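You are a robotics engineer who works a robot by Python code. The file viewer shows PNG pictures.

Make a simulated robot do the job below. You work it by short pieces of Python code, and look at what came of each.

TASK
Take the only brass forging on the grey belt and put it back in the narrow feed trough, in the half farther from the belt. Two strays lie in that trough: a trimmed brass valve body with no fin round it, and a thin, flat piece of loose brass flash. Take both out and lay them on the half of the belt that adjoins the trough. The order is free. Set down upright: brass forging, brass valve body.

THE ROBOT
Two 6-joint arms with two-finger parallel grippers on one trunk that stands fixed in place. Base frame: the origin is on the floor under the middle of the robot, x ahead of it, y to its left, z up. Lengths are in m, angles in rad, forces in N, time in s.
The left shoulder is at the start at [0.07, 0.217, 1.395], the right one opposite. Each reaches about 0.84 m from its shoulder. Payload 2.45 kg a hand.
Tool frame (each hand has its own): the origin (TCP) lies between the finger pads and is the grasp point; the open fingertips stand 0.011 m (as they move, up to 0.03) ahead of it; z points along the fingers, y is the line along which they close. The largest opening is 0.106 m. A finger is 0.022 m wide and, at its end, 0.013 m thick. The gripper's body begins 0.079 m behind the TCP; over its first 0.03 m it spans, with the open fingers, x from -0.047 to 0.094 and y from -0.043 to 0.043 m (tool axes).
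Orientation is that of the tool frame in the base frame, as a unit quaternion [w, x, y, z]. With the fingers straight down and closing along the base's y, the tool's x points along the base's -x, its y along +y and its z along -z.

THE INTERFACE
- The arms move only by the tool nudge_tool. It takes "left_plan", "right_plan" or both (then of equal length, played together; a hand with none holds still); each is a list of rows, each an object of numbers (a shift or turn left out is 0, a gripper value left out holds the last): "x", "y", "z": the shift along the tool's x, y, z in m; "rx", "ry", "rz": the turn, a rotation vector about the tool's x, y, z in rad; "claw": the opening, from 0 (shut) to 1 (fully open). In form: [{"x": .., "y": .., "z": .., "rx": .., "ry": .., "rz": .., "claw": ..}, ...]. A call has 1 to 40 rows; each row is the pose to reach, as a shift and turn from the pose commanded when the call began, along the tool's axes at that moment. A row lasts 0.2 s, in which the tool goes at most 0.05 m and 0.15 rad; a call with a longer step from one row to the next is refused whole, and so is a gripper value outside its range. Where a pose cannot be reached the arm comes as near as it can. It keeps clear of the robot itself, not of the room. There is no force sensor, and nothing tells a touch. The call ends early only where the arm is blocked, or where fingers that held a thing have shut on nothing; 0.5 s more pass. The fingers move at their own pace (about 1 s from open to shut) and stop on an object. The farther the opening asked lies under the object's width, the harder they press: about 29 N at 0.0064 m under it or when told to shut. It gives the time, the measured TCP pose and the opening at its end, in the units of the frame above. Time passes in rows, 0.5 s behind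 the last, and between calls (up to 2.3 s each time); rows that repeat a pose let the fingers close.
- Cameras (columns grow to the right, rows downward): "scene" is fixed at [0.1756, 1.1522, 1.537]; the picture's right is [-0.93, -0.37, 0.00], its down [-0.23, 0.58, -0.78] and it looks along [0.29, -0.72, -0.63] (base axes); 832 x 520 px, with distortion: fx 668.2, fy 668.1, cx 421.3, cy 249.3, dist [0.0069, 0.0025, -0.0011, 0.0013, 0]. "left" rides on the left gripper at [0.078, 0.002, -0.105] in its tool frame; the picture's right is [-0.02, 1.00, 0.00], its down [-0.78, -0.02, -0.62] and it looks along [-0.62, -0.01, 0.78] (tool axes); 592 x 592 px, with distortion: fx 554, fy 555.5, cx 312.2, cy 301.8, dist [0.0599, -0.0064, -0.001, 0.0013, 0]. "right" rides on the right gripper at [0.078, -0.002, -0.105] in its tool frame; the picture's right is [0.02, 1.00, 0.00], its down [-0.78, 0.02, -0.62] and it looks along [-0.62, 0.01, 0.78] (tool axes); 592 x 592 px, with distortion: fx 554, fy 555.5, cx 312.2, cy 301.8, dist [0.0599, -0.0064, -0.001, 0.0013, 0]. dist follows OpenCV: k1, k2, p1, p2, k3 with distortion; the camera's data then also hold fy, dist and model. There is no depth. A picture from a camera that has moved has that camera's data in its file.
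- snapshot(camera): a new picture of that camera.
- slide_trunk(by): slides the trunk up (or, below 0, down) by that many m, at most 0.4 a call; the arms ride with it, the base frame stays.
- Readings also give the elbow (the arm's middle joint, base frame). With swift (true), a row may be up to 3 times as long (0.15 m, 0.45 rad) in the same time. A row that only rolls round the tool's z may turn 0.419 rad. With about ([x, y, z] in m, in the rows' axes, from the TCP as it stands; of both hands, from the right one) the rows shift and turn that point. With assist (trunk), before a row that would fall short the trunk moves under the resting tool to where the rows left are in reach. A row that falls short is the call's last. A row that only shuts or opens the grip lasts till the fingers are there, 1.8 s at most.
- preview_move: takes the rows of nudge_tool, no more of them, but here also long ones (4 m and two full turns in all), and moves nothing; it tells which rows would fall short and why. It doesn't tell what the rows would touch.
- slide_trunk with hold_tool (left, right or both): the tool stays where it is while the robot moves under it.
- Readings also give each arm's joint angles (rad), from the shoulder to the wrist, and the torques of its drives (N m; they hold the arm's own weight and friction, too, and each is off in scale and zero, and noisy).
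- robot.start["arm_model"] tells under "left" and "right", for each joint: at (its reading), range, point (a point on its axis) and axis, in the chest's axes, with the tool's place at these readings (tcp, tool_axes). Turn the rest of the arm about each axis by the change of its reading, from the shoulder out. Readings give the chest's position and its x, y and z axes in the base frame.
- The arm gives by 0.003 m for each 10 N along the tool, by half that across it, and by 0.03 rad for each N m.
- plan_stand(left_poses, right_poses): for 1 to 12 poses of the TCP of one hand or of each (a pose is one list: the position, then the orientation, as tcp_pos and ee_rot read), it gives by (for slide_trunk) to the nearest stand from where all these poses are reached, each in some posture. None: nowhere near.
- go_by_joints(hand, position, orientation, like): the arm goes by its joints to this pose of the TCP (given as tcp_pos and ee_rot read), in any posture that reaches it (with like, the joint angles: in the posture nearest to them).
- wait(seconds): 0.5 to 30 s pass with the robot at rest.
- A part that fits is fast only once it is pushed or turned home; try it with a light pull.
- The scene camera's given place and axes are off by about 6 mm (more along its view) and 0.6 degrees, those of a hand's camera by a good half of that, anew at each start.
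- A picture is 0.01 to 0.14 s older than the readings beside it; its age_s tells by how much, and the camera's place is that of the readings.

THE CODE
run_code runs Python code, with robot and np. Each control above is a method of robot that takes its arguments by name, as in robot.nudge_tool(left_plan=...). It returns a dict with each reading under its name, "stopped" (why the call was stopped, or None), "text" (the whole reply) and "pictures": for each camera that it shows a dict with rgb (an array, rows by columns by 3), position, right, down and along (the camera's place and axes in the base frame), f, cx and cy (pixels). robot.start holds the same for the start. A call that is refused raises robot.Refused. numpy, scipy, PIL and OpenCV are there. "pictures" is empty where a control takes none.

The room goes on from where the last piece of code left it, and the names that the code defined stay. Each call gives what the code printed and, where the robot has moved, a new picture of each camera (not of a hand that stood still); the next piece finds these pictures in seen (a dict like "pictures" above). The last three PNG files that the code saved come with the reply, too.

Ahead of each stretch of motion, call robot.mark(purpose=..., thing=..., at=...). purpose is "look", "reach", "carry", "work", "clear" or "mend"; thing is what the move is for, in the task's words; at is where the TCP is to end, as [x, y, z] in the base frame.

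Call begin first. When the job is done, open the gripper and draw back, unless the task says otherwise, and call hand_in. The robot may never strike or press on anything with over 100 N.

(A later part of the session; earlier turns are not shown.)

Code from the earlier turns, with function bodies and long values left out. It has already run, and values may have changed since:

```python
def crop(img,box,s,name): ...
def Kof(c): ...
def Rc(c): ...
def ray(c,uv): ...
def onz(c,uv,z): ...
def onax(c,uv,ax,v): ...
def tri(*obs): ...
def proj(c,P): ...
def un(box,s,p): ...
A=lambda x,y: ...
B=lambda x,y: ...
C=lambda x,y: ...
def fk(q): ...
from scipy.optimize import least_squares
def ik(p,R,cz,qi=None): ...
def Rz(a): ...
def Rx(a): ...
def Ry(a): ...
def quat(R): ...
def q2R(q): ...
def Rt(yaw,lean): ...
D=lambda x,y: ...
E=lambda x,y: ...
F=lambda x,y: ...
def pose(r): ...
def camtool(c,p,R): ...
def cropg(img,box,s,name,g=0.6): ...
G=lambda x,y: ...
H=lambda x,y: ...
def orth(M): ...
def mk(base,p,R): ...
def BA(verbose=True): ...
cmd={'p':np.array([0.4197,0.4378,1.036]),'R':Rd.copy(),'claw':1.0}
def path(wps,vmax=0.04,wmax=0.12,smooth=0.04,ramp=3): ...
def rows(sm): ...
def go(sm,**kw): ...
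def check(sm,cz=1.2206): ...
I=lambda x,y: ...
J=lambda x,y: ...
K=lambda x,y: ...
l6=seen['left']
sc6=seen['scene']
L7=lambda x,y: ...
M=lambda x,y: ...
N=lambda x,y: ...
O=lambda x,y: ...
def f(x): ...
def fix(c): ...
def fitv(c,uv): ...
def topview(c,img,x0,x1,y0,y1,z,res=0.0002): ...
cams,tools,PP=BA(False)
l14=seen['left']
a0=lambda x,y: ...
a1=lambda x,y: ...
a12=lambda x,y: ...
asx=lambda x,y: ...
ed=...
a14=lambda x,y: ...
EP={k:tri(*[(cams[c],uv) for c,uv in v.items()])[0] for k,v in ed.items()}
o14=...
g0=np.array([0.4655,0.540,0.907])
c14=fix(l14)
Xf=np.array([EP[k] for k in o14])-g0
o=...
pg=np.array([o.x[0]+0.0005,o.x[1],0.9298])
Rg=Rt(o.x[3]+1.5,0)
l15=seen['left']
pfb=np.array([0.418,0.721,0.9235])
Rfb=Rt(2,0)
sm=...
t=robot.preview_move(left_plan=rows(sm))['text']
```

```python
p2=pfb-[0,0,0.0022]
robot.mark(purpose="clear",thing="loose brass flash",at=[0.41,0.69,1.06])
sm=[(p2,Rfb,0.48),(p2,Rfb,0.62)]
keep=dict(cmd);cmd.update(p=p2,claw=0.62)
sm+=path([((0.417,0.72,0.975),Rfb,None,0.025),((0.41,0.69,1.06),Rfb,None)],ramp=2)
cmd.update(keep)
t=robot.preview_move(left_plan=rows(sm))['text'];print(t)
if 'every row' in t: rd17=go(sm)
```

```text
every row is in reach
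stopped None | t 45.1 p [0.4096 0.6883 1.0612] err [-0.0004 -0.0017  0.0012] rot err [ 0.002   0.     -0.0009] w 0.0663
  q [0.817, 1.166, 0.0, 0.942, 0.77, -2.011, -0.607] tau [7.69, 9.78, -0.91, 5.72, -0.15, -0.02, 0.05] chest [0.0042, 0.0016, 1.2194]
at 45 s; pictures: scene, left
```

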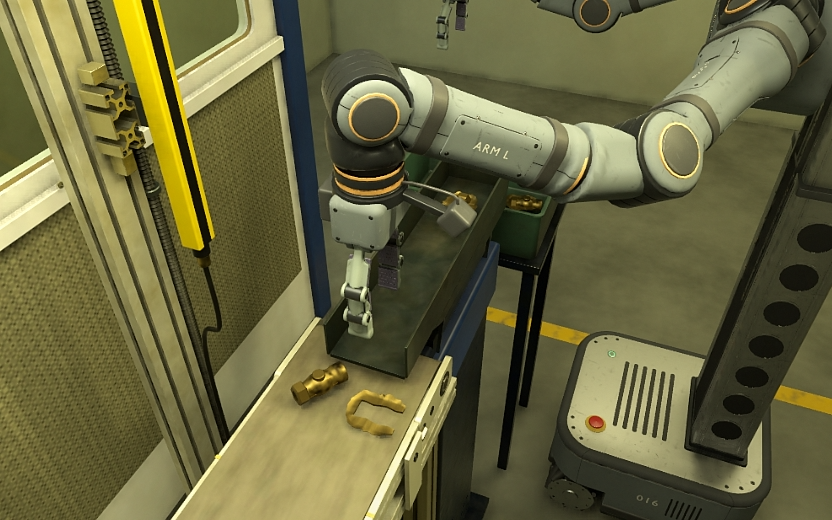

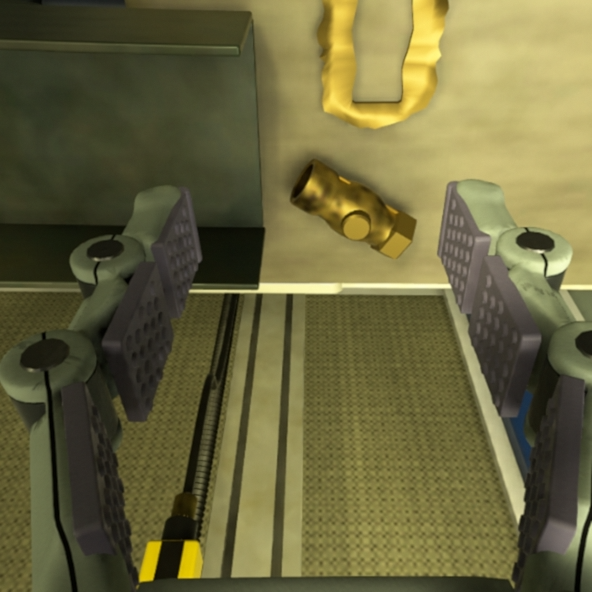

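```python
c=fix(seen['left']);s=cams['s']
print('valve boss',tri((c,(356,227)),(s,(318.3,373.5))))
print('flash',[onz(s,uv,0.897) for uv in [(405,410),(393,432),(346,414),(362,390)]])
c6=fix(l6);print('forging boss',onz(c6,(336.5,177),0.934),'ends',onz(c6,(196,130),0.917),onz(c6,(448,140),0.917))
im=np.hstack([x['rgb'][170:240,425:555] for x in (sc6,seen['scene'])])
cropg(im,(0,0,260,70),5,'a.png',0.7)
```

```text
valve boss (array([0.4771, 0.7114, 0.9233]), [0.0001, 0.0001])
flash [array([0.3706, 0.7036, 0.897 ]), array([0.3714, 0.7367, 0.897 ]), array([0.4316, 0.7341, 0.897 ]), array([0.4296, 0.6955, 0.897 ])]
forging boss [0.4355 0.3268 0.934 ] ends [0.4303 0.2853 0.917 ] [0.4358 0.3613 0.917 ]
at 45 s; pictures: a.png
```

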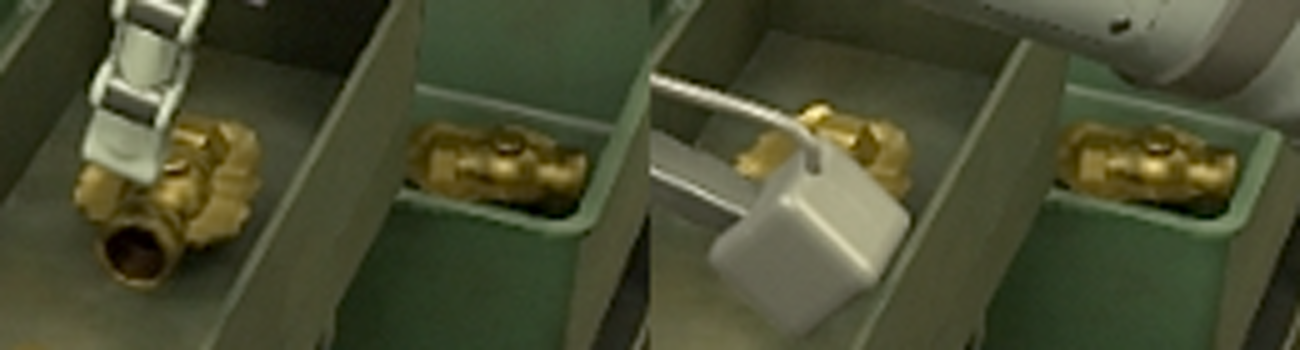

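Request:
hand_in()

```text
Handed in.
```

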